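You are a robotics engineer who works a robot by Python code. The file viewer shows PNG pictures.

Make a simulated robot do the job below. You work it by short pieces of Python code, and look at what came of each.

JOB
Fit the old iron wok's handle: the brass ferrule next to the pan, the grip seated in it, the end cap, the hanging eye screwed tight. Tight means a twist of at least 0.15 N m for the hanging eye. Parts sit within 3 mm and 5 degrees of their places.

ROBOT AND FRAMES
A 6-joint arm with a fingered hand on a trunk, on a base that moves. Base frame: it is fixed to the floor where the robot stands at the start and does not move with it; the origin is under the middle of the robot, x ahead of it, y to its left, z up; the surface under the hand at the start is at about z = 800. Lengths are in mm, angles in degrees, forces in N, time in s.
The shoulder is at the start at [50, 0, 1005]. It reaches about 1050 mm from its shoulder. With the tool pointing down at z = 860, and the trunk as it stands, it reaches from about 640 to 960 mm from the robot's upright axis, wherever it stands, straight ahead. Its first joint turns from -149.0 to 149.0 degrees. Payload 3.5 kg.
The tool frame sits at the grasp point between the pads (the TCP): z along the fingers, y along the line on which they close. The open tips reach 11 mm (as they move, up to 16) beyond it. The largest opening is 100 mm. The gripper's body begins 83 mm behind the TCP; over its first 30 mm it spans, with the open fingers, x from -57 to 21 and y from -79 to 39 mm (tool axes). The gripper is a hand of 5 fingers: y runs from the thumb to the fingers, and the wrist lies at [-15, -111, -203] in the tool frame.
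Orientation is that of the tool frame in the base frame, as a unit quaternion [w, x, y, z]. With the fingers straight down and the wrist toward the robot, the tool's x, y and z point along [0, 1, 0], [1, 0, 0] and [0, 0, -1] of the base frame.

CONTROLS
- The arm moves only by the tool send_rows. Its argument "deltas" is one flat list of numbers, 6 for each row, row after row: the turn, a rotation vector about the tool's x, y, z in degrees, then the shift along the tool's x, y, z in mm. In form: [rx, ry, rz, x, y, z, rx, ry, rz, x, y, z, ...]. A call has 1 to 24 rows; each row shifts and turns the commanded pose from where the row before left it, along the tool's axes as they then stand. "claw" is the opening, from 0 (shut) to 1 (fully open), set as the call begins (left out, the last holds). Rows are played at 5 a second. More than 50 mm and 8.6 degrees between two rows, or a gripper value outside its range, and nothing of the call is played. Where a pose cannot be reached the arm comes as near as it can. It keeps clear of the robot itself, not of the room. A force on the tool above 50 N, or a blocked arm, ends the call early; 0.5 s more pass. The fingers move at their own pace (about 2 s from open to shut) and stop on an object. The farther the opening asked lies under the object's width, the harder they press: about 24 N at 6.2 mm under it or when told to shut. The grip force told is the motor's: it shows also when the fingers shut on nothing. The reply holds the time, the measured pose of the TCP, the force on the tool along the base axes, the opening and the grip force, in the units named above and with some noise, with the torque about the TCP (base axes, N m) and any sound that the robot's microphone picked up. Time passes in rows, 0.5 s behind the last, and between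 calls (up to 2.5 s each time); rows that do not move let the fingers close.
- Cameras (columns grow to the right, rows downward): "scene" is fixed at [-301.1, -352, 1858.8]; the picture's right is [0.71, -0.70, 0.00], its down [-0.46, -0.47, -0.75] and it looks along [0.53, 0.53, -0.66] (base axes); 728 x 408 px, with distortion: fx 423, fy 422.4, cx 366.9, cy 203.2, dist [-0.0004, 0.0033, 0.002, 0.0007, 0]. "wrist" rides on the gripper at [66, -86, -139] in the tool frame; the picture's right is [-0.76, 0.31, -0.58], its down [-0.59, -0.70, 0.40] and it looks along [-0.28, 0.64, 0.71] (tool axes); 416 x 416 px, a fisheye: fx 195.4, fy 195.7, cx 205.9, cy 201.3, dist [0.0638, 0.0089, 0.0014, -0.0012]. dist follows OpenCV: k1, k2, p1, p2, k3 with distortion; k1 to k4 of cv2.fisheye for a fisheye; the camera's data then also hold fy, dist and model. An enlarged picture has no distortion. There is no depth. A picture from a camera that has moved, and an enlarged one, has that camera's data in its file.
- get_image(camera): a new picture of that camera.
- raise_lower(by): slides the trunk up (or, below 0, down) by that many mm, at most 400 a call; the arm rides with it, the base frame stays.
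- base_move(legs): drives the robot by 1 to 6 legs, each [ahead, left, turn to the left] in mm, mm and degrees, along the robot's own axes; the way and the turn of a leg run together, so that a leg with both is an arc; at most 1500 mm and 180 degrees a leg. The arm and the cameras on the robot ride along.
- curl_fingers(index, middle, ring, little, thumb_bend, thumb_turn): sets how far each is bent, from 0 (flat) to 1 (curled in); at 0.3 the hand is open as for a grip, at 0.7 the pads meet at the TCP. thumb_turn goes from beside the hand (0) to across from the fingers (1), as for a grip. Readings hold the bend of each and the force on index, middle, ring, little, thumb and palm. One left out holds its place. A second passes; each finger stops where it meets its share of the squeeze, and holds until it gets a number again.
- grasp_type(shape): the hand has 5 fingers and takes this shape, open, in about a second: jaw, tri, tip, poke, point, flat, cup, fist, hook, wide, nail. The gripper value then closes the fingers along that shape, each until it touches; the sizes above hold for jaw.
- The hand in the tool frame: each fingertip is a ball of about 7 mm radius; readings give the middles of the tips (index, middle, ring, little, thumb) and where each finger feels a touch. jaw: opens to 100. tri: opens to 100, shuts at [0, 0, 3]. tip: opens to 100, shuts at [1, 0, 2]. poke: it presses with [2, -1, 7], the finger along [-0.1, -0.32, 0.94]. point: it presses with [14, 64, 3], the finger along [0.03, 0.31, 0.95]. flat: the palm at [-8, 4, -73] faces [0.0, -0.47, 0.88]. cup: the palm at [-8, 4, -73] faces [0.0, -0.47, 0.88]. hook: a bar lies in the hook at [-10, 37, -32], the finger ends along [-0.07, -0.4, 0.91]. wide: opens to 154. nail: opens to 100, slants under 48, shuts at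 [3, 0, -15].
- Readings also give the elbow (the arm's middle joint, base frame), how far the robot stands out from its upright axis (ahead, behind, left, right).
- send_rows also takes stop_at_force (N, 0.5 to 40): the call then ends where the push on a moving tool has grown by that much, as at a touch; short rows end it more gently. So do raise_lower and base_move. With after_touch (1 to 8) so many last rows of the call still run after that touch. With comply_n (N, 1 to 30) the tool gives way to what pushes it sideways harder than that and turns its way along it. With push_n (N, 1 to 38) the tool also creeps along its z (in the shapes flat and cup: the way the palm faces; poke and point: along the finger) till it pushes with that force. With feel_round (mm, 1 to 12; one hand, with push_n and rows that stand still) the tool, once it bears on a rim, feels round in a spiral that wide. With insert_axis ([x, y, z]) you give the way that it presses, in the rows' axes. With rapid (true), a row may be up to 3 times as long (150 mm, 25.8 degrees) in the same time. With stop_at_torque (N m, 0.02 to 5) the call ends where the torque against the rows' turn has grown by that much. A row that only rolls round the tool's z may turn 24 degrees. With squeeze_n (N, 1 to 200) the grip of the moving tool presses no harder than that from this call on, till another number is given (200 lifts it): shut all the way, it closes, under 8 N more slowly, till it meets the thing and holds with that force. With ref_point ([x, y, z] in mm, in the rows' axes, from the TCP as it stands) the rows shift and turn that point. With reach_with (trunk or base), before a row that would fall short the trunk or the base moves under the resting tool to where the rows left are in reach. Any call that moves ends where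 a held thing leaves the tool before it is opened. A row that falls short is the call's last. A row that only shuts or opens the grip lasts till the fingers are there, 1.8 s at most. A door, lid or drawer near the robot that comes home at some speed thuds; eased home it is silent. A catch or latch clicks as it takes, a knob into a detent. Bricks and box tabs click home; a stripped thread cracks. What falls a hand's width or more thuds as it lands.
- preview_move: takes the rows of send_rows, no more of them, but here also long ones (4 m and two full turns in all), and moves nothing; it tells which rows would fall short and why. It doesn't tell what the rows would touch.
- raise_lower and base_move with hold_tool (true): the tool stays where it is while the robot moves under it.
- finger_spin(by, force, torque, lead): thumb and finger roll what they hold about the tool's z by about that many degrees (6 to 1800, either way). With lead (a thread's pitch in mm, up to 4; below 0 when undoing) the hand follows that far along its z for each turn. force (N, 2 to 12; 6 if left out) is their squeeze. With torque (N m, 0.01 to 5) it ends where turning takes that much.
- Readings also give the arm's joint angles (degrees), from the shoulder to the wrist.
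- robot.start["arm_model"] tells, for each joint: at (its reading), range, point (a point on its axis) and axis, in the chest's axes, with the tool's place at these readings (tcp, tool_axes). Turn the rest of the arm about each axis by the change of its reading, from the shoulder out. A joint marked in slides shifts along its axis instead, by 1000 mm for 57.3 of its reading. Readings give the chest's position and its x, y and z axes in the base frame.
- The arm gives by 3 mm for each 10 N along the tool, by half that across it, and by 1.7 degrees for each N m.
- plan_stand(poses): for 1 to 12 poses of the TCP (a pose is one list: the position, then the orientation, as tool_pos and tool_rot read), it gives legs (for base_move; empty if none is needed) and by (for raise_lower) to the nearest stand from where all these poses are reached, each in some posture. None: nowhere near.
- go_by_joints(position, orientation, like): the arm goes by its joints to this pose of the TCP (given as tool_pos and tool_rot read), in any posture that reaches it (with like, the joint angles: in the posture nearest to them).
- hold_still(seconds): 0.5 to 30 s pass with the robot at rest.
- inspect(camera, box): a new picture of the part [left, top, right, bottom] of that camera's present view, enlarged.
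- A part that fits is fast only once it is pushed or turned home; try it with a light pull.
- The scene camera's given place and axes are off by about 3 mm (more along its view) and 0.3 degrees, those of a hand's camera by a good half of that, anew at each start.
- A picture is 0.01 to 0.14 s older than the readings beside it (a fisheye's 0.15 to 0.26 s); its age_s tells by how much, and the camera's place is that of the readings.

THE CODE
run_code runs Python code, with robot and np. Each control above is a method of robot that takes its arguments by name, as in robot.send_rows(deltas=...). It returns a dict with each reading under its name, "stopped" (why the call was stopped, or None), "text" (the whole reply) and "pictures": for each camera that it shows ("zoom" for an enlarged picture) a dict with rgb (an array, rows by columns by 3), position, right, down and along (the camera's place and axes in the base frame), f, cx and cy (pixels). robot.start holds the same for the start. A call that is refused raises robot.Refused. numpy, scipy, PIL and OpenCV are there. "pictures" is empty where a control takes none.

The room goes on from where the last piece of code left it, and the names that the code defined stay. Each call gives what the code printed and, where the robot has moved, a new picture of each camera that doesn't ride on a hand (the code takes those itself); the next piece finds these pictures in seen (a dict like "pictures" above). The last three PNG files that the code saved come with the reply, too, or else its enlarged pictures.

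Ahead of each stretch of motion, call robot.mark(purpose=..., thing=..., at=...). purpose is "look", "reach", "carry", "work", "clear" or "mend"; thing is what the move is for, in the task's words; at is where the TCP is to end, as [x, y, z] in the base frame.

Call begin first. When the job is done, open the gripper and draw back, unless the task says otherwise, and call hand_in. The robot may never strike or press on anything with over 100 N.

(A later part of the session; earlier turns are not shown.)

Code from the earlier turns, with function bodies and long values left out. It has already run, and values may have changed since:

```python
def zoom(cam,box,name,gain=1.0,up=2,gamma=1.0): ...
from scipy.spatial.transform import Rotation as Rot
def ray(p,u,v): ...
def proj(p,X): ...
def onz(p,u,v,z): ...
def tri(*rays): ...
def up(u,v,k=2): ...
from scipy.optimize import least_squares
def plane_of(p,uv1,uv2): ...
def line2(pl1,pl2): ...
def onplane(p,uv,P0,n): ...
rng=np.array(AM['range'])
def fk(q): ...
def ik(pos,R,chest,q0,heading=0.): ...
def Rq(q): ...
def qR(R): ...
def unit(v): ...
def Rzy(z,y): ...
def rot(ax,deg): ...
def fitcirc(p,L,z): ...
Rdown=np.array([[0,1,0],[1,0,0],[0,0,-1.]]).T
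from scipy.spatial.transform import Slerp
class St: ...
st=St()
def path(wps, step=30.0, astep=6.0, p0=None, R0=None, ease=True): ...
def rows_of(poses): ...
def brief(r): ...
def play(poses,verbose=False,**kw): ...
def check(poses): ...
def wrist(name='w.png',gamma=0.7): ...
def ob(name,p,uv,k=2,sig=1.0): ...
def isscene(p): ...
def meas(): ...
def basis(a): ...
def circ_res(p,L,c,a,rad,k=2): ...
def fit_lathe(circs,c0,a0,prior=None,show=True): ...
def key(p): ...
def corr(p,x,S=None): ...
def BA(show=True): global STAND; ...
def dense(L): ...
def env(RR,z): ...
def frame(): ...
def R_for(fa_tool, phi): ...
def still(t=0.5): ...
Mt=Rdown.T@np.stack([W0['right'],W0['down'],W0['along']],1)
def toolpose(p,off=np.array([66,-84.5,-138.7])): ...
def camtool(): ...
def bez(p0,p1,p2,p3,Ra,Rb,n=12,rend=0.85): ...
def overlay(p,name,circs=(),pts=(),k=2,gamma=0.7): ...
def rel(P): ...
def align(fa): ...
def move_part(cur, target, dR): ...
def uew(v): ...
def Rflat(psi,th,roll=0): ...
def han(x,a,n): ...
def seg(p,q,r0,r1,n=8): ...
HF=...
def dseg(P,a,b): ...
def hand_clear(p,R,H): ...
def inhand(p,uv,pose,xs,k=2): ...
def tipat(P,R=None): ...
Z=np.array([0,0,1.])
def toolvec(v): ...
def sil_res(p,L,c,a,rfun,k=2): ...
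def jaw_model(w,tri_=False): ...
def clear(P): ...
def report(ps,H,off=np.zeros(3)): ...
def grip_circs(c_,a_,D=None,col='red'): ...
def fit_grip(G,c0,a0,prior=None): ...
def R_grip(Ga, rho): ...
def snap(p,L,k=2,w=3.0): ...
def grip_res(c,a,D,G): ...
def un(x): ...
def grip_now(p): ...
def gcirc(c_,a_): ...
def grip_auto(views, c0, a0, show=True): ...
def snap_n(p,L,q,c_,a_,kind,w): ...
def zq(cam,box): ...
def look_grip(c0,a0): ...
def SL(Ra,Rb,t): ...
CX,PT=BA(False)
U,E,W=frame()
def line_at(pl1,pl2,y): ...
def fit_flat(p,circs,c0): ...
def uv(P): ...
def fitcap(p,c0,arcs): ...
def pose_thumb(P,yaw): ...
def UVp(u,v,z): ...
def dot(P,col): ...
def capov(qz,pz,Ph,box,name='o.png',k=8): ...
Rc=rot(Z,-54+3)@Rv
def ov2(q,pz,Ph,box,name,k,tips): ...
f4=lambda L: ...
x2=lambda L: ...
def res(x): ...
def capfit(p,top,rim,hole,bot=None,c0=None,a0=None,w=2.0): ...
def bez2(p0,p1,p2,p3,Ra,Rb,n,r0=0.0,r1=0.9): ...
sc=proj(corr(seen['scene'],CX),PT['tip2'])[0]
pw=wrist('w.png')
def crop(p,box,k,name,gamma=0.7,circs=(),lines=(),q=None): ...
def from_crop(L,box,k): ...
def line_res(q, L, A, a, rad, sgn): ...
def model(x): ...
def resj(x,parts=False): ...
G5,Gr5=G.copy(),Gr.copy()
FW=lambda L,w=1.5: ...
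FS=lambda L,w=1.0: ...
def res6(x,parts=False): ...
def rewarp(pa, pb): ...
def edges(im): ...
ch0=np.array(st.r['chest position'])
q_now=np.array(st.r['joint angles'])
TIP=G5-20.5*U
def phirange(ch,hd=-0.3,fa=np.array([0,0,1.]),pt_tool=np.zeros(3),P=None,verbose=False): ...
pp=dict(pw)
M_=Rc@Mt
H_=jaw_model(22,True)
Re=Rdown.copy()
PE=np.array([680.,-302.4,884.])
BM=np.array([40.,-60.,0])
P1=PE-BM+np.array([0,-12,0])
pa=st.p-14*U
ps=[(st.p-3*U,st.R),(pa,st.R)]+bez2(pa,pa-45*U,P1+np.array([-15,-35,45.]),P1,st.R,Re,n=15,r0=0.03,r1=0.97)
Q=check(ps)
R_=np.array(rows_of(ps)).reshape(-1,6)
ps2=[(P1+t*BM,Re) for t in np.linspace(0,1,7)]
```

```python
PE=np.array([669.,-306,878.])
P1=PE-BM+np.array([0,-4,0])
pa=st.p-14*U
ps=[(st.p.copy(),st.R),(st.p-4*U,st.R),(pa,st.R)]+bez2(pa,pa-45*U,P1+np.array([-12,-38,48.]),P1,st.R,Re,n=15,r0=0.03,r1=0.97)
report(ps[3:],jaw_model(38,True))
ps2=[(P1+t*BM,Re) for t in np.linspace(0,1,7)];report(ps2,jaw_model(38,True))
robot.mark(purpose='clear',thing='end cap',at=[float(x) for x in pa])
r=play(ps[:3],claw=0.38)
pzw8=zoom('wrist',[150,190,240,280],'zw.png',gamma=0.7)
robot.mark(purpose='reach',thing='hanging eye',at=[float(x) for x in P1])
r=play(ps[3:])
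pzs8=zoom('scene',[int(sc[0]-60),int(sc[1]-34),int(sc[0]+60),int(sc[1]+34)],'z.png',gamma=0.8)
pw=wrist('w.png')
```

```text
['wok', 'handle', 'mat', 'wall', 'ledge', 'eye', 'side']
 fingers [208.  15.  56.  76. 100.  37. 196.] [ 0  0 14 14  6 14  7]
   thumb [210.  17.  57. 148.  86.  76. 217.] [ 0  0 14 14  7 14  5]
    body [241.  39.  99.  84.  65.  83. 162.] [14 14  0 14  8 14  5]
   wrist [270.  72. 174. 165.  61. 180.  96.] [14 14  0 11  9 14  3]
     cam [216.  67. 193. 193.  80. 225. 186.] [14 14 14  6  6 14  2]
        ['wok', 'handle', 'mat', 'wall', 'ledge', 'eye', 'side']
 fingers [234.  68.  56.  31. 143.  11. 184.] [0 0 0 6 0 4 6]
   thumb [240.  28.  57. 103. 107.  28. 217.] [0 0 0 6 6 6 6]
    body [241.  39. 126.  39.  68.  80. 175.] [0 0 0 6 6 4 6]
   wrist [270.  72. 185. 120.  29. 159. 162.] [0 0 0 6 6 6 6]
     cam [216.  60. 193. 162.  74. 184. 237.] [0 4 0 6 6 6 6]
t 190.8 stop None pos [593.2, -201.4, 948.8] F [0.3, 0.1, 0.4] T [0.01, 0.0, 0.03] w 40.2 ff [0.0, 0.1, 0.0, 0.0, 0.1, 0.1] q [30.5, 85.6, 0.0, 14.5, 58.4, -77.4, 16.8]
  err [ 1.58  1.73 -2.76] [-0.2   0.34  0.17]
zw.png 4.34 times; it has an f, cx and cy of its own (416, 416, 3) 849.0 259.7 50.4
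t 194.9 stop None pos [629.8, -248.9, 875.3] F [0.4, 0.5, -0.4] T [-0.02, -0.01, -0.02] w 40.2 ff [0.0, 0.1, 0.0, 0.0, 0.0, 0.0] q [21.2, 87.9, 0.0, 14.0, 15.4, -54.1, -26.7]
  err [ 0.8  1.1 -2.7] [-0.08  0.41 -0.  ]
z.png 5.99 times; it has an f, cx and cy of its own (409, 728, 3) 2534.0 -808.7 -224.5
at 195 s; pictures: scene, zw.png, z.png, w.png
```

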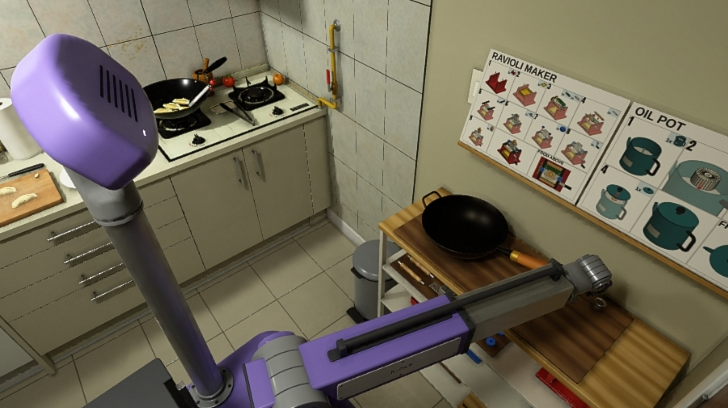

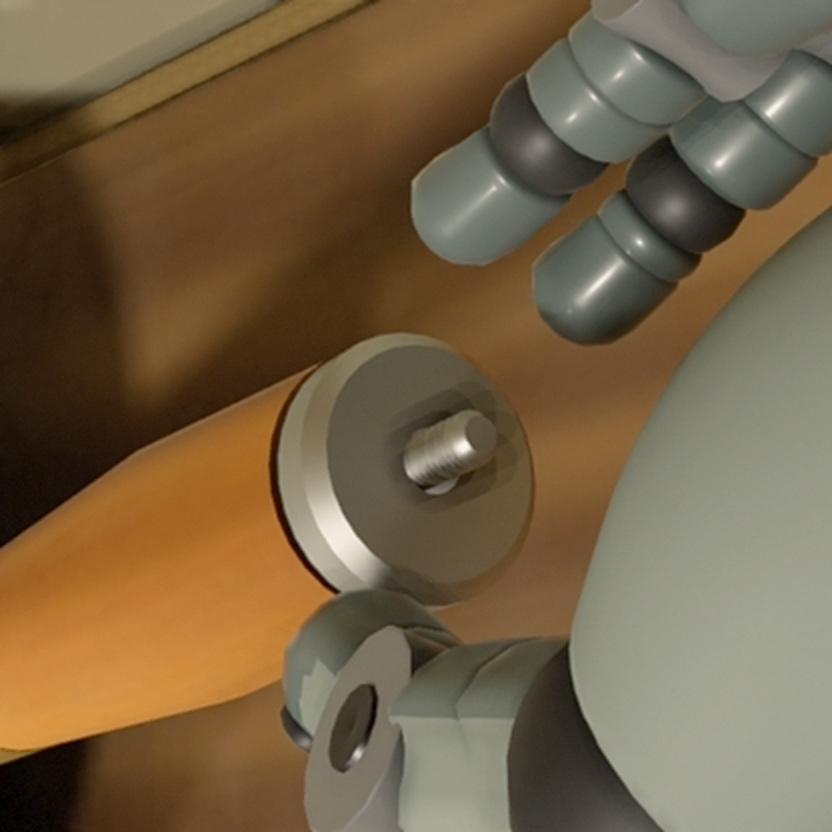

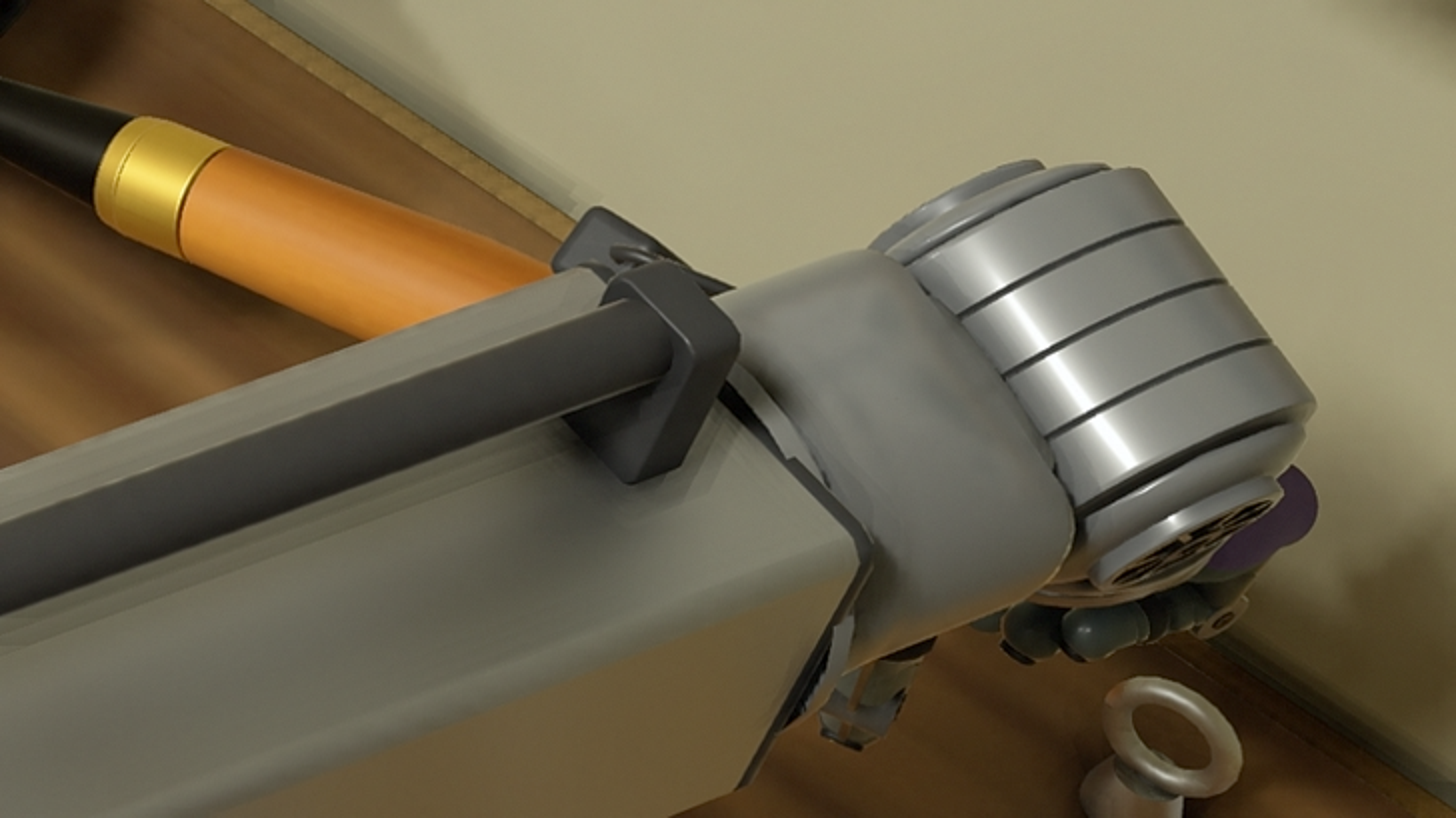

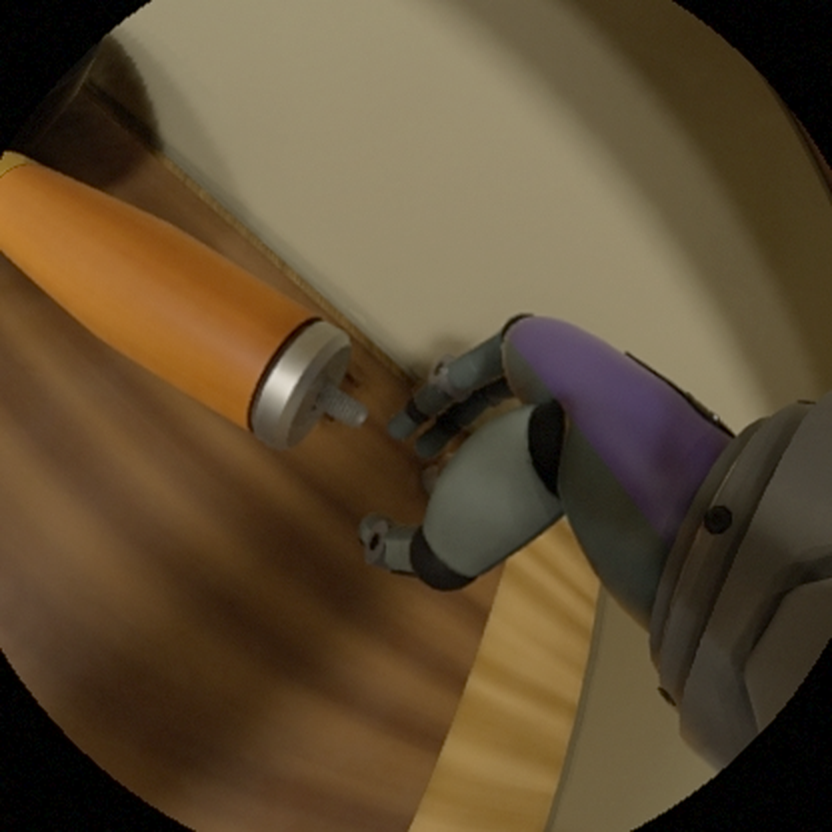

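```python
pzw9=zoom('wrist',[118,155,190,227],'zw.png',gamma=0.65)
pze=zoom('scene',[572,284,628,324],'z.png',gamma=0.7)
```

```text
zw.png 5.29 times; it has an f, cx and cy of its own (416, 416, 3) 1034.6 500.3 267.1
z.png 10.21 times; it has an f, cx and cy of its own (409, 728, 3) 4316.9 -2009.2 -820.8
at 195 s; pictures: zw.png, z.png
```

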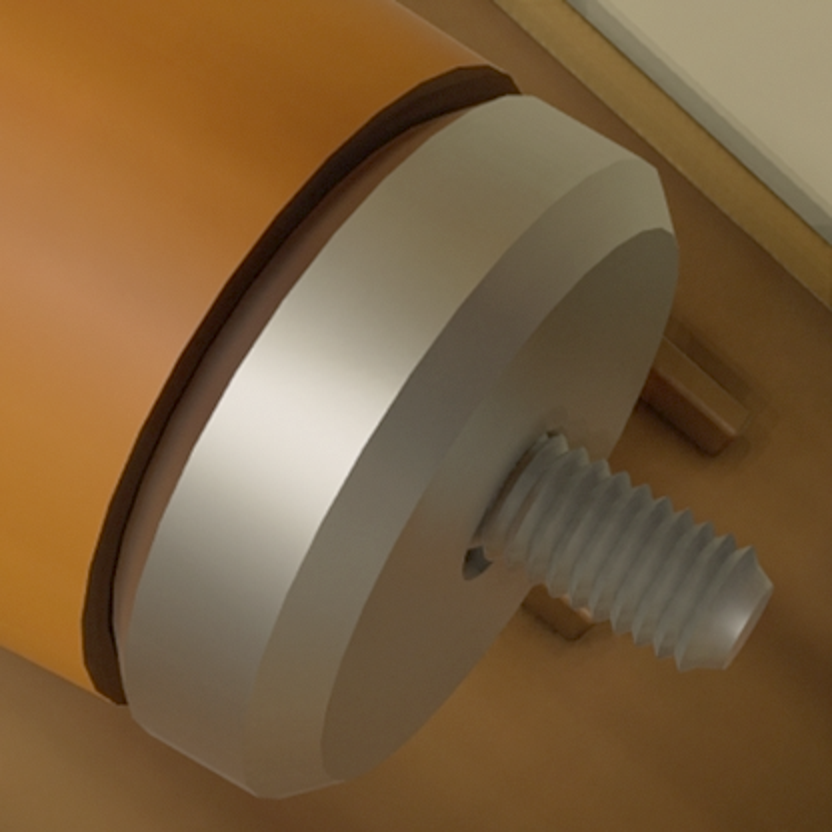

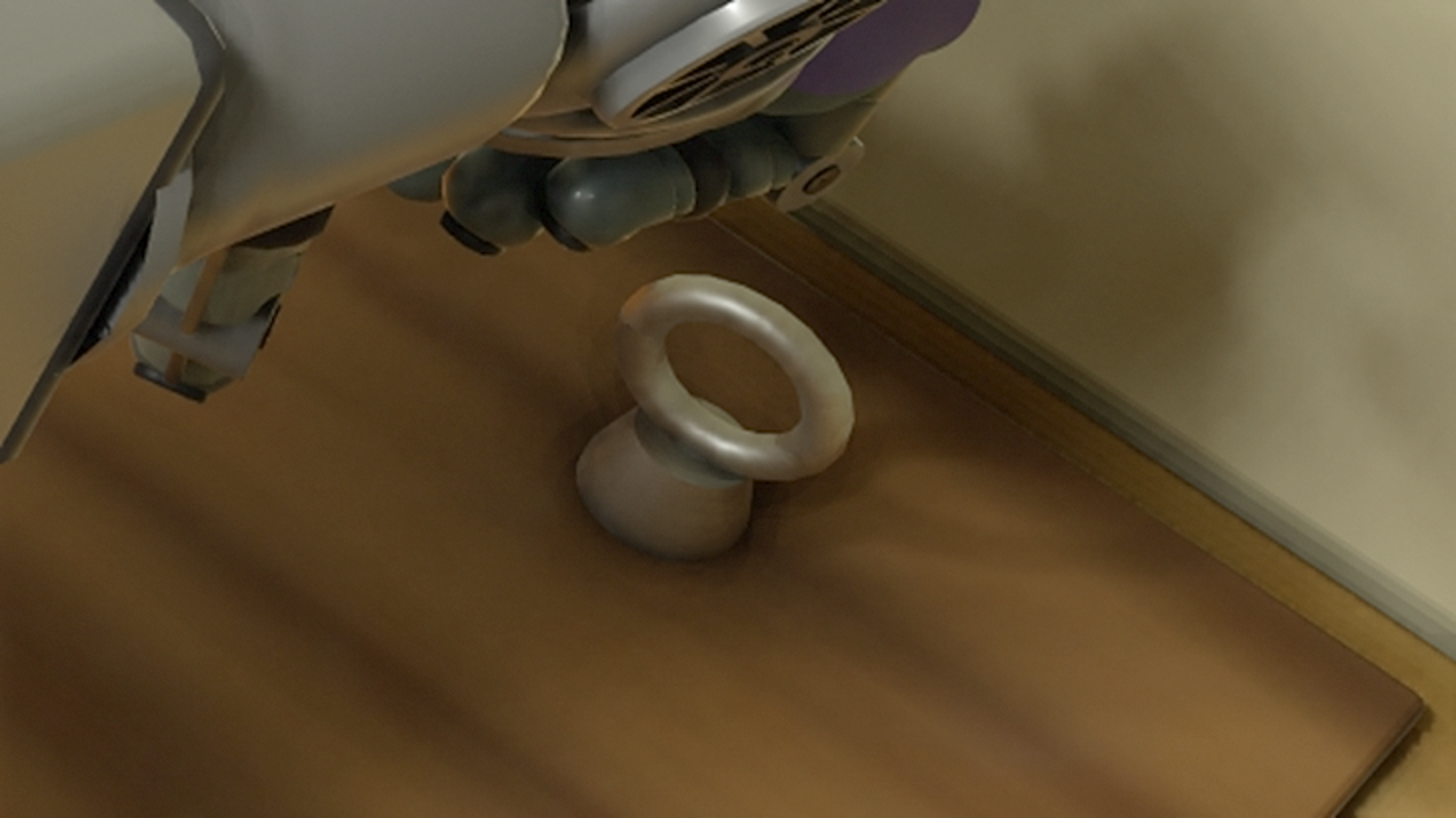

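```python
robot.mark(purpose='reach',thing='hanging eye',at=[669.,-310.,876.])
r=robot.base_move(legs=[[40,-60,0]]);st.r=r;print(r['text'])
st.p,st.R=meas()
pw=wrist('w.png')
e_=proj(corr(pw,CX),PT['eye']-8*Z)[0];print(e_)
pzw10=zoom('wrist',[int(e_[0]-35),int(e_[1]-35),int(e_[0]+35),int(e_[1]+35)],'zw.png',gamma=0.65)
```

```text
time: 196.2
tool_pos: [669.8, -310.0, 874.5]
tool_rot: [-0.002, 0.707, 0.707, -0.003]
wrist_force: [-0.1, 0.7, -0.4]
torque: [0.02, -0.03, -0.01]
grip_width: 40.2
finger_force: 0.1
shape: tri
bend: [0.56, 0.55, 0.94, 0.96, 0.53, 1.0]
finger forces: [0.0, 0.1, 0.0, 0.1, 0.0, 0.1]
fingertips: [[8.8, 24.9, 3.5], [-9.2, 26.1, 3.0], [-23.2, -17.2, -39.8], [-33.4, -15.8, -48.4], [-0.2, -27.1, 2.0]]
joint angles: [21.2, 87.9, 0.0, 14.1, 15.4, -54.1, -26.7]
elbow: [465.4, -289.6, 1082.5]
trunk travel left (down, up): [-602.0, 108.0]
robot x, y, heading: [-163.2, -59.1, -0.2]
stands out: [897.0, 341.0, 310.0, 312.0]
chest position: [-164.6, -60.2, 1107.4]
chest axes: [[1.0, -0.0034, -0.0012], [0.0034, 1.0, 0.0001], [0.0012, -0.0001, 1.0]]
[176.45 238.16]
zw.png 5.55 times; it has an f, cx and cy of its own (416, 416, 3) 1085.0 386.1 -9.7
at 196 s; pictures: scene, w.png, zw.png
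```

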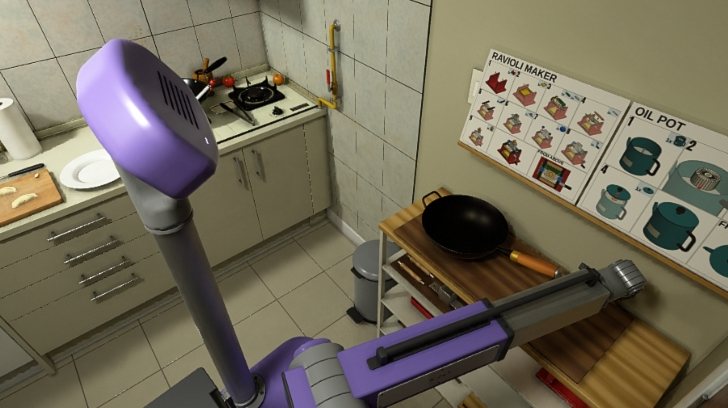

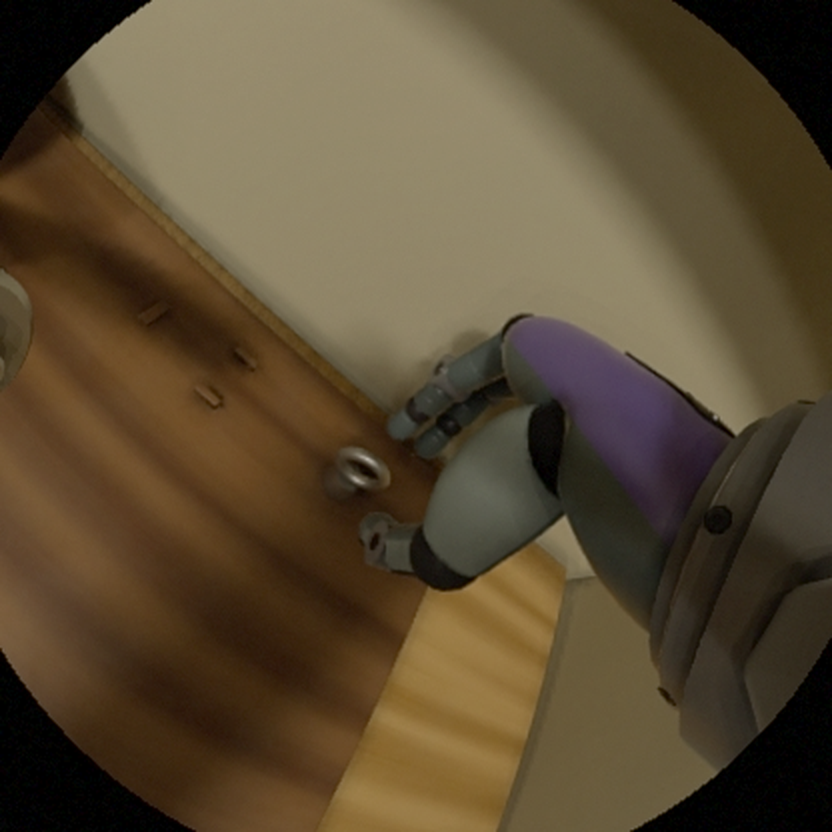

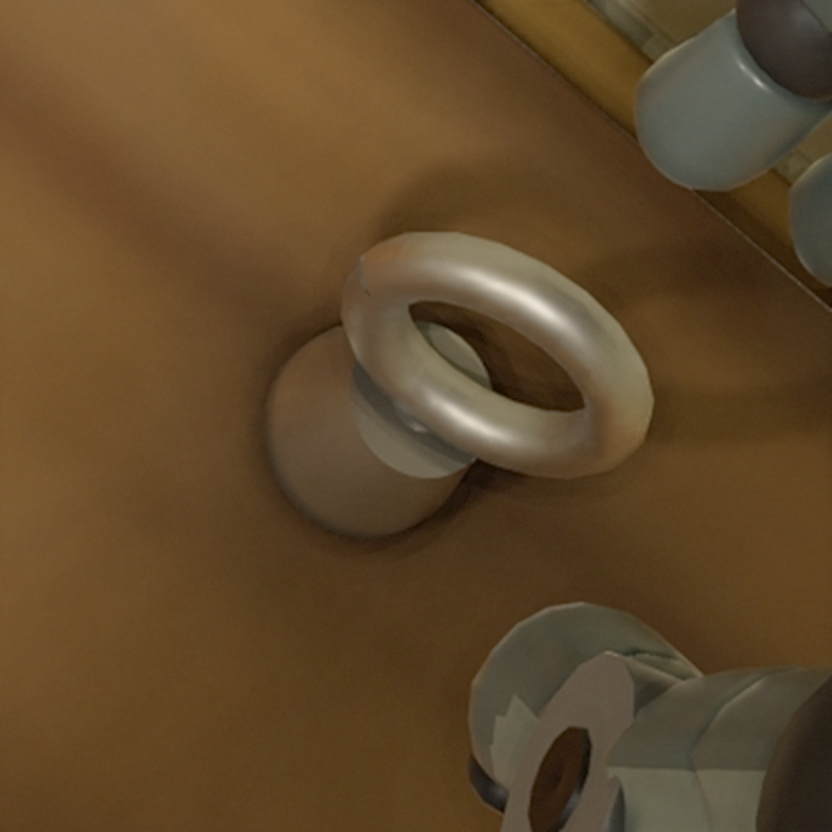

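```python
TT=np.linspace(0,2*np.pi,241)[:-1]
def tor_res(q,L,C,a,n,Rm,rm):
    b=np.cross(a,n);Cc=C+Rm*(np.outer(np.cos(TT),a)+np.outer(np.sin(TT),b));out=[]
    for uv_ in L:
        o,d_=ray(q,*up(*uv_));d_=unit(d_);V=Cc-o;D=np.linalg.norm(V-np.outer(V@d_,d_),axis=1)
        out.append((D.min()-rm)*q['f']/np.linalg.norm(C-o))
    return out
eo=dict(
 w=dict(p=pzw10,ring=snap(pzw10,[(341,312),(347,285),(362,255),(400,235),(440,231),(490,240),(545,262),(595,297),(635,348),(653,400),(645,440),(610,471),(565,477),(515,472),(360,362),(440,301),(485,314),(530,340),(565,370),(560,411),(515,402),(413,320)],w=1.5),
   top=snap(pzw10,[(358,425),(378,457),(410,476),(445,476),(490,385),(478,355),(455,332),(430,321)],w=1.5),
   bot=snap(pzw10,[(266,425),(272,385),(295,350),(330,329),(275,470),(300,510),(340,533),(385,535),(420,518)],w=1.5)),
 s=dict(p=pze,ring=snap(pze,[(618,335),(625,303),(650,280),(690,274),(740,283),(790,311),(830,350),(853,400),(850,440),(825,470),(785,480),(625,380),(668,335),(690,321),(730,328),(770,355),(797,390),(800,420),(780,434),(670,365)],w=1.5),
   top=snap(pze,[(635,425),(645,450),(675,475),(715,487),(742,484),(700,399),(725,412)],w=1.5),
   bot=snap(pze,[(576,475),(582,505),(610,535),(650,555),(695,560),(730,547),(748,520)],w=1.5)))
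def emod(x):
    B=np.array([680,-302,810.])+x[:3];n=np.array([np.cos(x[3]/57.3),np.sin(x[3]/57.3),0]);return B,n,x[4:10]
def eres(x,parts=False):
    B,n,(rb,rt,hn,hc,Rm,rm)=emod(x);P_={}
    for k,o in eo.items():
        q=corr(o['p'],CX)
        if k=='w': q['position']=q['position']+x[10:13]
        P_[k+'r']=tor_res(q,o['ring'],B+hc*Z,Z,n,Rm,rm);P_[k+'t']=circ_res(q,o['top'],B+hn*Z,Z,rt);P_[k+'b']=circ_res(q,o['bot'],B,Z,rb)
    if parts: return P_
    return np.r_[np.concatenate(list(P_.values()))/0.6,x[2]/0.5,x[10:13]/2]
f=least_squares(eres,np.r_[0,0,0,0,10,7,14,29.5,11.75,3.25,0,0,0],loss='soft_l1',jac='3-point',diff_step=None)
print(f.x.round(2),{k:round(float(np.sqrt(np.mean(np.square(v)))),2) for k,v in eres(f.x,True).items()})
EB,En,ES=emod(f.x);wsh=f.x[10:13].copy()
def eye_circs(B,a,n):
    rb,rt,hn,hc,Rm,rm=ES
    return [(B,a,rb,'cyan'),(B+hn*a,a,rt,'lime'),(B+hc*a,n,Rm,'red'),(B+hc*a,n,Rm+rm,'yellow')]
q=corr(pzw10,CX);q['position']=q['position']+wsh
crop(pzw10,(110,90,350,290),4,'o1.png',0.65,eye_circs(EB,Z,En),q=q);crop(pze,(260,120,450,300),5,'o2.png',0.7,eye_circs(EB,Z,En))
pt,Rt=toolpose(pzw10);print('hand',pt+wsh,meas()[0],'eye base in tool',Rt.T@(EB-pt-wsh))
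```

```text
[ 0.92 -0.38 -0.02 -4.45 11.06  8.01 13.13 28.2  12.94  3.21 -1.51  1.18 -0.8 ] {'wr': 0.24, 'wt': 0.52, 'wb': 0.66, 'sr': 0.32, 'st': 0.34, 'sb': 1.26}
hand [ 668.04 -309.6   876.65] [ 669.8 -310.   874.5] eye base in tool [ 7.42 13.3  66.56]
at 196 s; pictures: o1.png, o2.png
```

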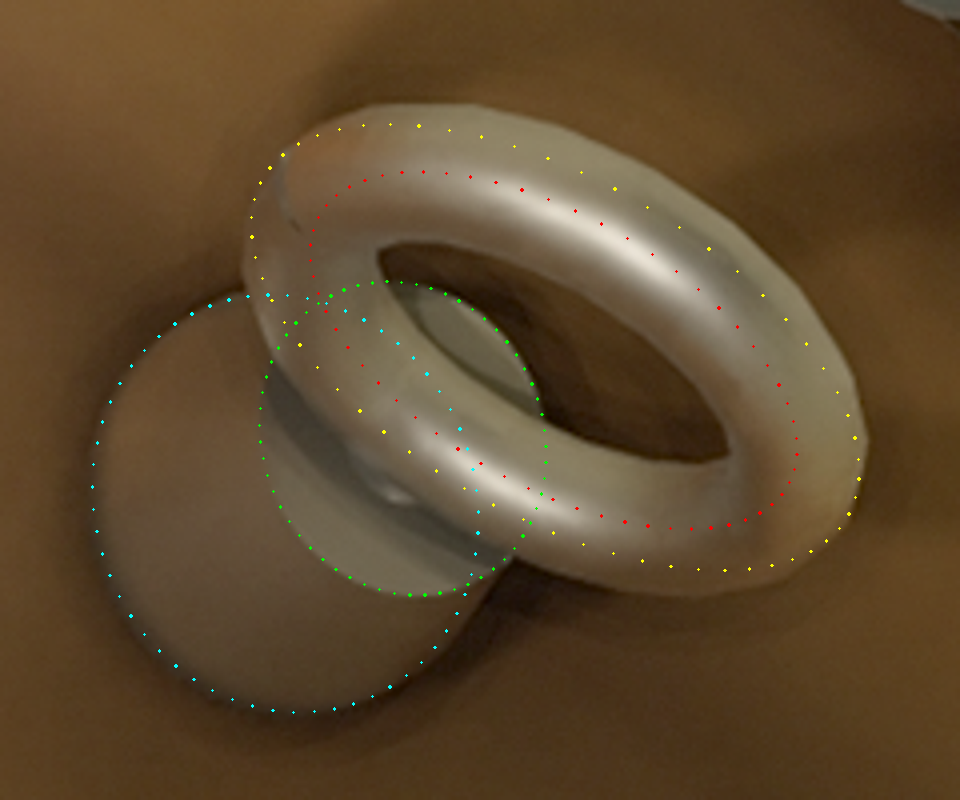

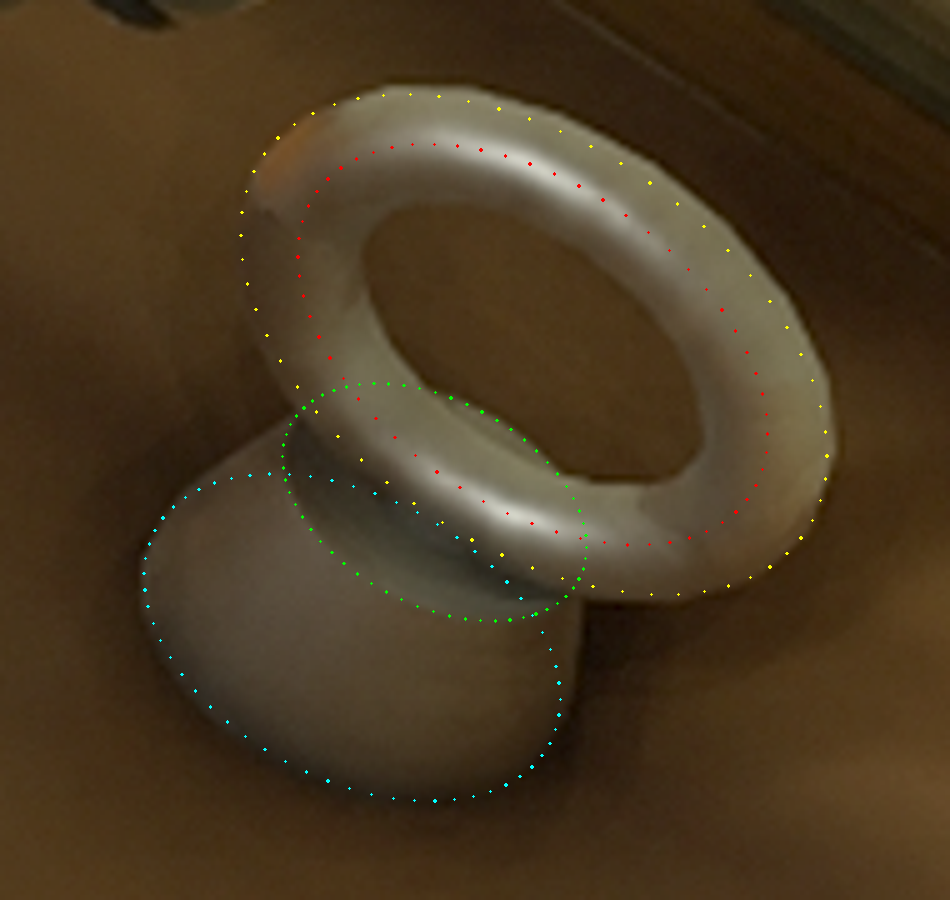

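```python
pt,Rt=toolpose(pzw10);pt=pt+wsh
Rgr=rot(Z,-4.4)@Rdown@Rot.from_rotvec([np.radians(0.5),0,0]).as_matrix()
# commanded-minus-real offset: the last commanded pose (before the base move) is what the arm still aims at
print('meas',meas()[0],'cam+fit',pt)
tgt_real=EB-Rgr@np.array([0,0.3,14.3])
print(tgt_real)
pv=robot.preview_move(deltas=[0,0,0,0,0,0]);print(pv['text'])
```

```text
meas [ 669.8 -310.   874.5] cam+fit [ 668.04 -309.6   876.65]
[ 680.74 -302.37  824.28]
every row is in reach
fingertips at the last pose, as now bent (base frame): [[695.0, -301.0, 872.0], [696.0, -319.0, 872.0], [653.0, -333.0, 916.0], [654.0, -343.0, 924.0], [643.0, -310.0, 873.0]]
at 196 s; pictures: scene
```

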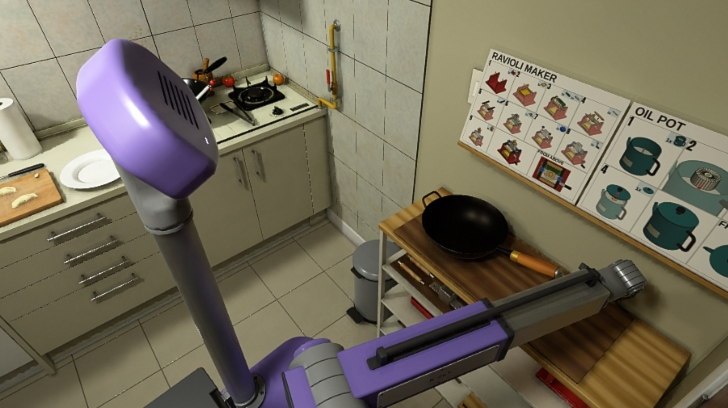

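```python
pe=st.p+(tgt_real-pt)+np.array([0,0,0.8])
p0=st.p.copy()
ps=bez2(p0,np.r_[pe[:2],p0[2]-3],pe+np.array([0,0,32.]),pe+np.array([0,0,7.]),st.R,Rgr,n=6,r1=0.6)
report(ps,jaw_model(30,True))
robot.mark(purpose='reach',thing='hanging eye',at=[float(x) for x in pe])
r=play(ps,claw=0.29)
r=play([(pe+np.array([0,0,3.]),Rgr),(pe,Rgr),(pe,Rgr)],verbose=True,stop_at_force=2)
pzw11=zoom('wrist',[165,200,235,270],'zw.png',gamma=0.65)
```

```text
['wok', 'handle', 'mat', 'wall', 'ledge', 'eye', 'side']
 fingers [296. 137.   8.  21. 148.   2. 186.] [2 0 5 4 0 4 0]
   thumb [280.  83.   9.  86. 111.  -4. 220.] [5 3 5 4 0 4 0]
    body [285.  79.  77.  29.  71.  38. 178.] [5 5 5 4 0 5 0]
   wrist [290.  76. 138. 108.  24. 109. 166.] [5 5 5 4 1 5 0]
     cam [224.  15. 146. 143.  74. 140. 241.] [5 5 5 4 0 5 0]
t 197.8 stop None pos [684.1, -302.1, 831.4] F [-0.7, 0.6, 0.9] T [0.0, 0.04, -0.03] w 27.6 ff [0.1, 0.1, 0.0, 0.1, 0.0, 0.0] q [19.7, 84.5, 0.0, 14.6, 11.9, -49.7, -20.5]
  err [1.6  0.67 1.47] [-0.09  0.23  0.1 ]
time: 199.2
tool_pos: [683.9, -303.3, 824.4]
tool_rot: [-0.004, 0.733, 0.68, -0.005]
wrist_force: [-0.1, 0.2, 0.9]
torque: [0.0, 0.0, -0.01]
grip_width: 27.6
finger_force: 0.0
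shape: tri
bend: [0.58, 0.58, 0.93, 0.96, 0.59, 1.0]
finger forces: [0.1, 0.0, 0.0, 0.0, 0.0, 0.1]
fingertips: [[9.5, 22.2, 3.7], [-8.8, 21.4, 3.3], [-23.2, -17.2, -39.8], [-32.8, -14.8, -48.6], [-0.6, -22.7, 2.8]]
joint angles: [19.7, 84.0, 0.0, 14.7, 12.0, -49.2, -20.7]
elbow: [479.4, -276.4, 1038.9]
joints allow a turn about the tool's z of: [90.0, -50.0]
trunk travel left (down, up): [-602.0, 108.0]
robot x, y, heading: [-163.3, -59.0, -0.2]
stands out: [906.0, 341.0, 310.0, 310.0]
chest position: [-164.8, -59.8, 1107.4]
chest axes: [[1.0, -0.0034, -0.0011], [0.0034, 1.0, -0.0001], [0.0011, 0.0001, 1.0]]
  err [ 1.4  -0.53  1.47] [-0.09  0.23  0.1 ]
zw.png 5.68 times; it has an f, cx and cy of its own (416, 416, 3) 1110.3 243.5 7.4
at 199 s; pictures: scene, zw.png
```

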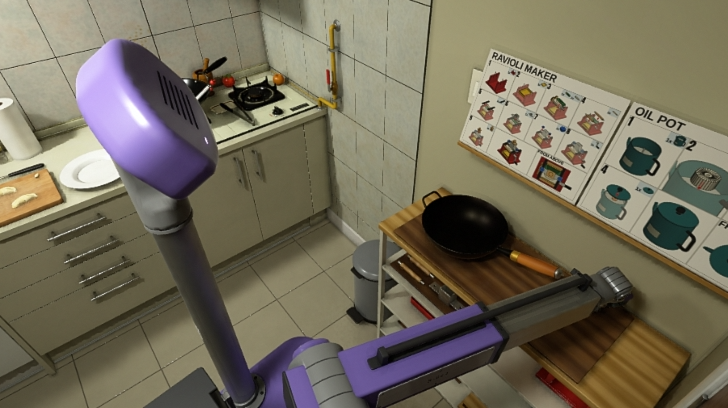

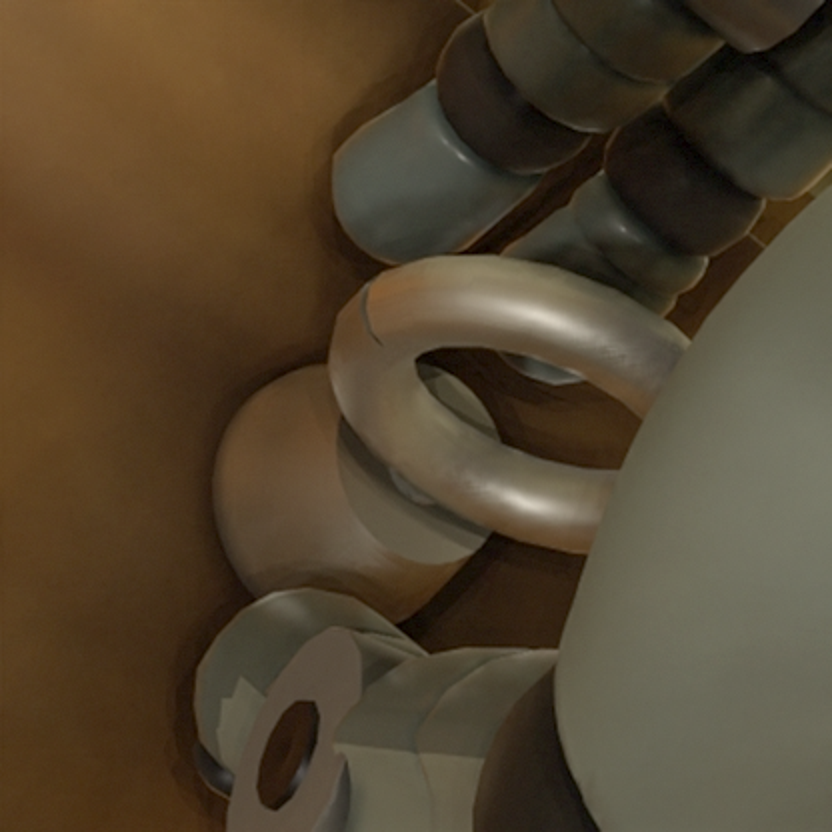

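```python
def eyefit(p,ring,top,bot,B0,a0,n0,fixa=False,q=None,w=2.0,extra=None,show=True):
    # all in the tool frame of that picture
    pt,Rt=toolpose(p);q=p if q is None else q
    R_=snap(p,ring,w=w);T_=snap(p,top,w=w) if top else [];B_=snap(p,bot,w=w) if bot else []
    rb,rt,hn,hc,Rm,rm=ES;n0=unit(n0-(n0@a0)*a0)
    def un(x):
        dR=Rot.from_rotvec(np.radians(x[3:6])).as_matrix();return B0+x[:3],dR@a0,dR@n0
    def res(x):
        B,a,n=un(x);B,a,n=pt+Rt@B,Rt@a,Rt@n
        o=tor_res(q,R_,B+hc*a,a,n,Rm,rm)+circ_res(q,T_,B+hn*a,a,rt)+circ_res(q,B_,B,a,rb)
        return np.r_[np.array(o)/0.6,x[3:5]/(0.3 if fixa else 30)]
    f=least_squares(res,np.zeros(6),loss='soft_l1',jac='3-point');B,a,n=un(f.x)
    if show: print('base',B.round(2),'axis',(-a).round(3),'normal',n.round(2),'rms',round(0.6*np.sqrt(np.mean(f.fun**2)),2))
    return B,a,n
e_ring=[(329,365),(336,322),(362,285),(400,264),(450,255),(510,257),(570,273),(630,302),(675,333),(345,415),(375,452),(440,508),(500,534),(560,552),(417,360),(445,348),(490,349),(590,382),(630,407),(425,392),(465,425),(520,453),(570,467),(610,470)]
e_top=[(337,445),(345,495),(370,535),(405,558),(440,562),(475,549),(498,430),(480,397),(452,373)]
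e_bot=[(213,480),(220,435),(245,398),(280,374),(315,364),(220,535),(240,580)]
pt,Rt=toolpose(pzw11)
Bt,at_,nt=eyefit(pzw11,e_ring,e_top,e_bot,np.array([0,0,14.]),Rt.T@Z,Rt.T@En,fixa=True)
Bt2,_,_=eyefit(pzw11,e_ring,e_top,e_bot,np.array([0,0,14.]),Rt.T@Z,Rt.T@En,fixa=False)
crop(pzw11,(80,90,380,360),3,'o1.png',0.65,eye_circs(pt+Rt@Bt,Rt@at_,Rt@nt),q=pzw11)
print('via corr',eyefit(pzw11,e_ring,e_top,e_bot,np.array([0,0,14.]),Rt.T@Z,Rt.T@En,fixa=True,q=corr(pzw11,CX))[0])
```

```text
base [ 0.36  0.97 15.14] axis [0.01 0.01 1.  ] normal [ 0.    1.   -0.01] rms 0.79
base [ 0.42  0.95 15.07] axis [0.01 0.01 1.  ] normal [ 0.    1.   -0.01] rms 0.77
base [ 1.58 -1.2  14.07] axis [0.01 0.01 1.  ] normal [ 0.    1.   -0.01] rms 0.79
via corr [ 1.58 -1.2  14.07]
at 199 s; pictures: o1.png
```

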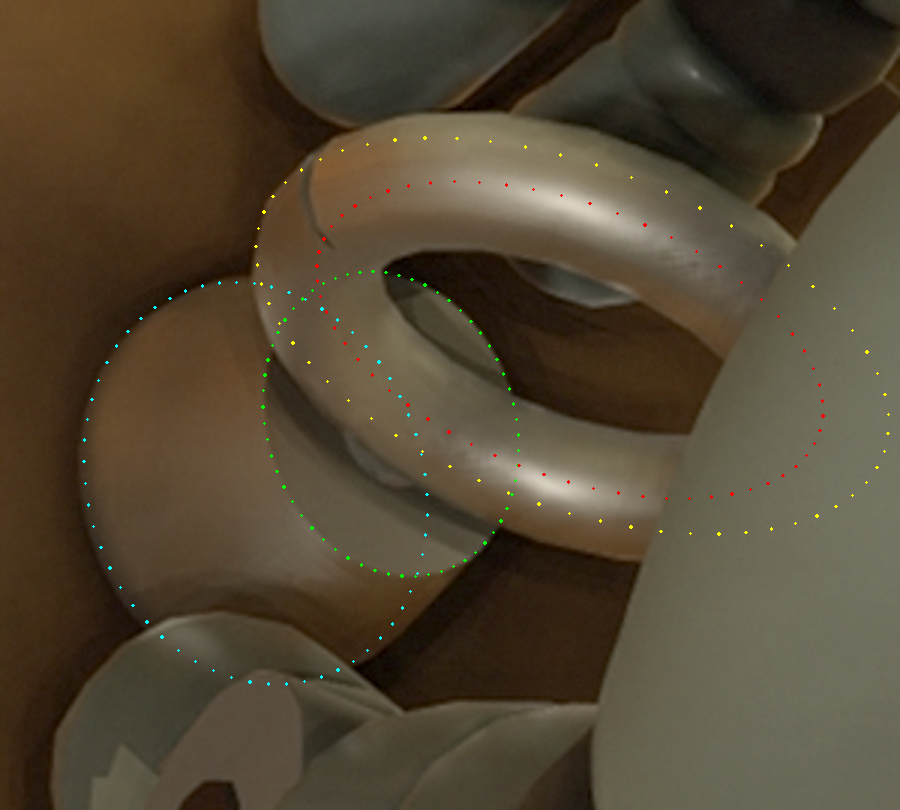

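```python
pe2=st.p+st.R@np.array([1.5,-1.4,1.0])
EYE_ON_MAT=False
PH0=163
ea_t=np.array([0,0,1.]);eb_t=np.array([0,0.2,14.0])
Rs=R_for(ea_t,PH0)
ps_=TIP-9*U-Rs@eb_t
print(ps_,np.degrees(Rot.from_matrix(Rs@Rgr.T).magnitude()))
def carry(p0,R0,ps_,Rs,n=15):
    return bez2(p0,p0+np.array([0,-8,55.]),ps_-62*U+np.array([8,0,-22.]),ps_,R0,Rs,n=n,r0=0.04,r1=0.99)
def bez3(p0,p1,p2,p3,Ra,Rb,n,r0,r1):
    sl=Slerp([0,1],Rot.from_matrix([Ra,Rb]));out=[]
    for s in np.arange(1,n+1)/n:
        t=0.35*s+0.65*(3*s*s-2*s**3);u=np.clip((s-r0)/(r1-r0),0,1);u=0.75*u+0.25*(3*u*u-2*u**3)
        out.append(((1-t)**3*p0+3*t*(1-t)**2*p1+3*t*t*(1-t)*p2+t**3*p3,sl(u).as_matrix()))
    return out
psc=bez3(pe2,pe2+np.array([0,-8,60.]),ps_-62*U+np.array([8,0,-22.]),ps_,Rgr,Rs,15,0.04,1.0)
Q=check(psc);print(Q[-1]);report(psc,jaw_model(14,True))
sp,sR=st.p.copy(),st.R.copy();st.p=pe2;R_=np.array(rows_of(psc)).reshape(-1,6);st.p=sp
print(np.linalg.norm(R_[:,:3],axis=1).max(),np.linalg.norm(R_[:,3:],axis=1).max())
print(robot.preview_move(deltas=rows_of([(pe2,Rgr)]+psc))['text'])
for p_,R__ in psc: print((p_+R__@eb_t).round(0),(p_+R__@np.array([-15,-111,-203.])).round(0))
ch1=np.array(st.r['chest position']);q_now=Q[-1];print(phirange(ch1,hd=-0.2,P=TIP-14*U))
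```

```text
[ 589.62 -222.91  954.1 ] 98.60321180269013
15 rows; qmin [  20.32   75.7     0.     14.13   15.37 -107.67  -82.9 ] qmax [ 33.09  83.94   0.    18.07 104.14 -48.92 -23.51] ok True
[  29.99   75.7     0.     18.07  104.14 -107.67  -82.9 ]
        ['wok', 'handle', 'mat', 'wall', 'ledge', 'eye', 'side']
 fingers [223.  14.   6.  26.  87.  88. 181.] [14 14  0  0 11  0  4]
   thumb [225.  13.   6.  80. 128.  80. 169.] [14 14  0  0  6  0  8]
    body [287.  80.  74.  30.  86.  73. 113.] [0 0 0 0 9 0 8]
   wrist [293.  79.  50. 112.  48.  47.  20.] [ 0  0 14  0  0  0 10]
     cam [228.  16. 103. 149. 111.  78. 121.] [ 0  0 14  0  1  0 10]
7.694790197892177 19.194723007522256
would fall short: row 13, 14, 15, 16 (row 13: the arm would meet the robot's body; short by 13.0 mm and 7.0 degrees; the last pose is in reach with the trunk moved by -450.0 mm; with reach_with the robot looks for a place from which the rows are in reach)
fingertips at the last pose, as now bent (base frame): [[589.0, -211.0, 976.0], [605.0, -215.0, 970.0], [603.0, -270.0, 945.0], [612.0, -279.0, 947.0], [583.0, -226.0, 933.0]]
[ 681. -302.  814.] [ 567. -315. 1029.]
[ 681. -301.  822.] [ 557. -335. 1030.]
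[ 678. -300.  833.] [ 546. -356. 1031.]
[ 674. -298.  846.] [ 535. -377. 1031.]
[ 666. -295.  861.] [ 524. -398. 1030.]
[ 657. -290.  876.] [ 513. -417. 1027.]
[ 646. -284.  891.] [ 504. -433. 1021.]
[ 634. -275.  905.] [ 497. -446. 1013.]
[ 623. -266.  918.] [ 494. -455. 1002.]
[ 612. -255.  928.] [ 495. -461.  989.]
[ 604. -244.  937.] [ 500. -462.  974.]
[ 598. -234.  943.] [ 510. -461.  958.]
[ 594. -224.  946.] [ 522. -457.  942.]
[ 592. -215.  949.] [ 536. -452.  926.]
[ 591. -210.  950.] [ 551. -448.  912.]
[[-20, 170]]
at 199 s; pictures: scene
```

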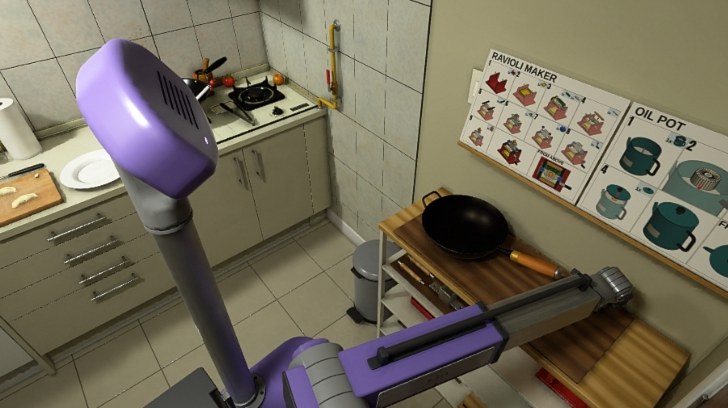

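```python
print(HF['wrist'])
for ph in (120,125,130,135,140,145,150,155):
    Rs=R_for(ea_t,ph);ps_=TIP-9*U-Rs@eb_t
    psc=bez3(pe2,pe2+np.array([0,-4,60.]),ps_-48*U+np.array([8,0,-18.]),ps_,Rgr,Rs,14,0.04,1.0)
    print(ph,robot.preview_move(deltas=rows_of([(pe2,Rgr)]+psc+[(ps_+20*U,Rs)]))['text'].split('\n')[0])
```

```text
[(array([ -15.,  -75., -155.]), np.float64(38.0)), (array([ -15.  ,  -80.14, -161.86]), np.float64(40.0)), (array([ -15.  ,  -85.29, -168.71]), np.float64(42.0)), (array([ -15.  ,  -90.43, -175.57]), np.float64(44.0)), (array([ -15.  ,  -95.57, -182.43]), np.float64(46.0)), (array([ -15.  , -100.71, -189.29]), np.float64(48.0)), (array([ -15.  , -105.86, -196.14]), np.float64(50.0)), (array([ -15., -111., -203.]), np.float64(52.0))]
120 every row is in reach
125 every row is in reach
130 every row is in reach
135 every row is in reach
140 would fall short: row 15 (row 15: the arm would meet the robot's body; short by 5.0 mm and 5.0 degrees; the last pose is in reach with the trunk moved by -150.0 mm; with reach_with the robot looks for a place from which the rows are in reach)
145 would fall short: row 14, 15 (row 14: the arm would meet the robot's body; short by 7.0 mm and 6.0 degrees; the last pose is in reach with the trunk moved by -200.0 mm; with reach_with the robot looks for a place from which the rows are in reach)
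150 would fall short: row 13, 14, 15 (row 13: the arm would meet the robot's body; short by 7.0 mm and 5.0 degrees; the last pose is in reach with the trunk moved by -250.0 mm; with reach_with the robot looks for a place from which the rows are in reach)
155 would fall short: row 13, 14, 15 (row 13: the arm would meet the robot's body; short by 10.0 mm and 7.0 degrees; the last pose is in reach with the trunk moved by -350.0 mm; with reach_with the robot looks for a place from which the rows are in reach)
at 199 s; pictures: scene
```

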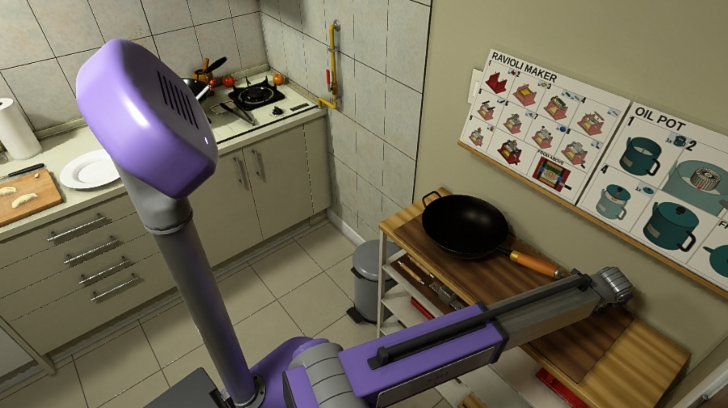

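```python
PH0=130
Rs=R_for(ea_t,PH0);ps_=TIP-9*U-Rs@eb_t
psc=bez3(pe2,pe2+np.array([0,-6,60.]),ps_-46*U+np.array([8,0,-18.]),ps_,Rgr,Rs,13,0.04,1.0)
report(psc,jaw_model(14,True))
robot.mark(purpose='reach',thing='hanging eye',at=[float(x) for x in pe2])
r=play([(pe2,Rgr)]*2,verbose=True,claw=0,squeeze_n=5)
pzw12=zoom('wrist',[165,200,235,270],'zw.png',gamma=0.65)
```

```text
['wok', 'handle', 'mat', 'wall', 'ledge', 'eye', 'side']
 fingers [223.  14.   7.  26.  88.  88. 179.] [12 12  0  0  9  0  3]
   thumb [225.  14.   8.  80. 118.  80. 184.] [12 12  0  0  5  0  6]
    body [289.  81.  75.  31.  86.  73. 127.] [ 0 12  0  0  9  0  7]
   wrist [294.  81.  76. 111.  47.  47.  42.] [ 0  0 12  0  0  0  9]
     cam [230.  19. 144. 148. 101.  78. 142.] [ 0  0 12  0  3  0  9]
time: 200.1
tool_pos: [681.1, -300.3, 824.2]
tool_rot: [-0.003, 0.733, 0.68, -0.005]
wrist_force: [0.5, -1.0, 2.2]
torque: [-0.01, 0.0, 0.03]
grip_width: 10.3
finger_force: 0.0
shape: tri
bend: [0.64, 0.64, 0.93, 0.96, 0.66, 1.0]
finger forces: [0.0, 2.3, 0.0, 0.0, 2.1, 0.0]
fingertips: [[9.4, 14.9, 3.9], [-8.0, 13.6, 4.7], [-23.2, -17.2, -39.8], [-32.8, -14.8, -48.6], [0.0, -14.6, 3.2]]
touch: [-, [-5.0, 9.8, 7.0], -, -, [1.2, -8.8, 5.0]]
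joint angles: [19.6, 84.0, 0.0, 14.6, 11.9, -49.2, -20.5]
elbow: [476.3, -274.3, 1040.0]
joints allow a turn about the tool's z of: [90.0, -50.0]
trunk travel left (down, up): [-602.0, 108.0]
robot x, y, heading: [-163.3, -59.0, -0.2]
stands out: [897.0, 341.0, 310.0, 310.0]
chest position: [-164.9, -59.8, 1107.4]
chest axes: [[1.0, -0.0034, -0.001], [0.0034, 1.0, -0.0001], [0.001, 0.0001, 1.0]]
  err [-0.11  0.87  2.26] [-0.17  0.16  0.1 ]
zw.png 5.68 times; it has an f, cx and cy of its own (416, 416, 3) 1110.3 243.5 7.4
at 200 s; pictures: scene, zw.png
```

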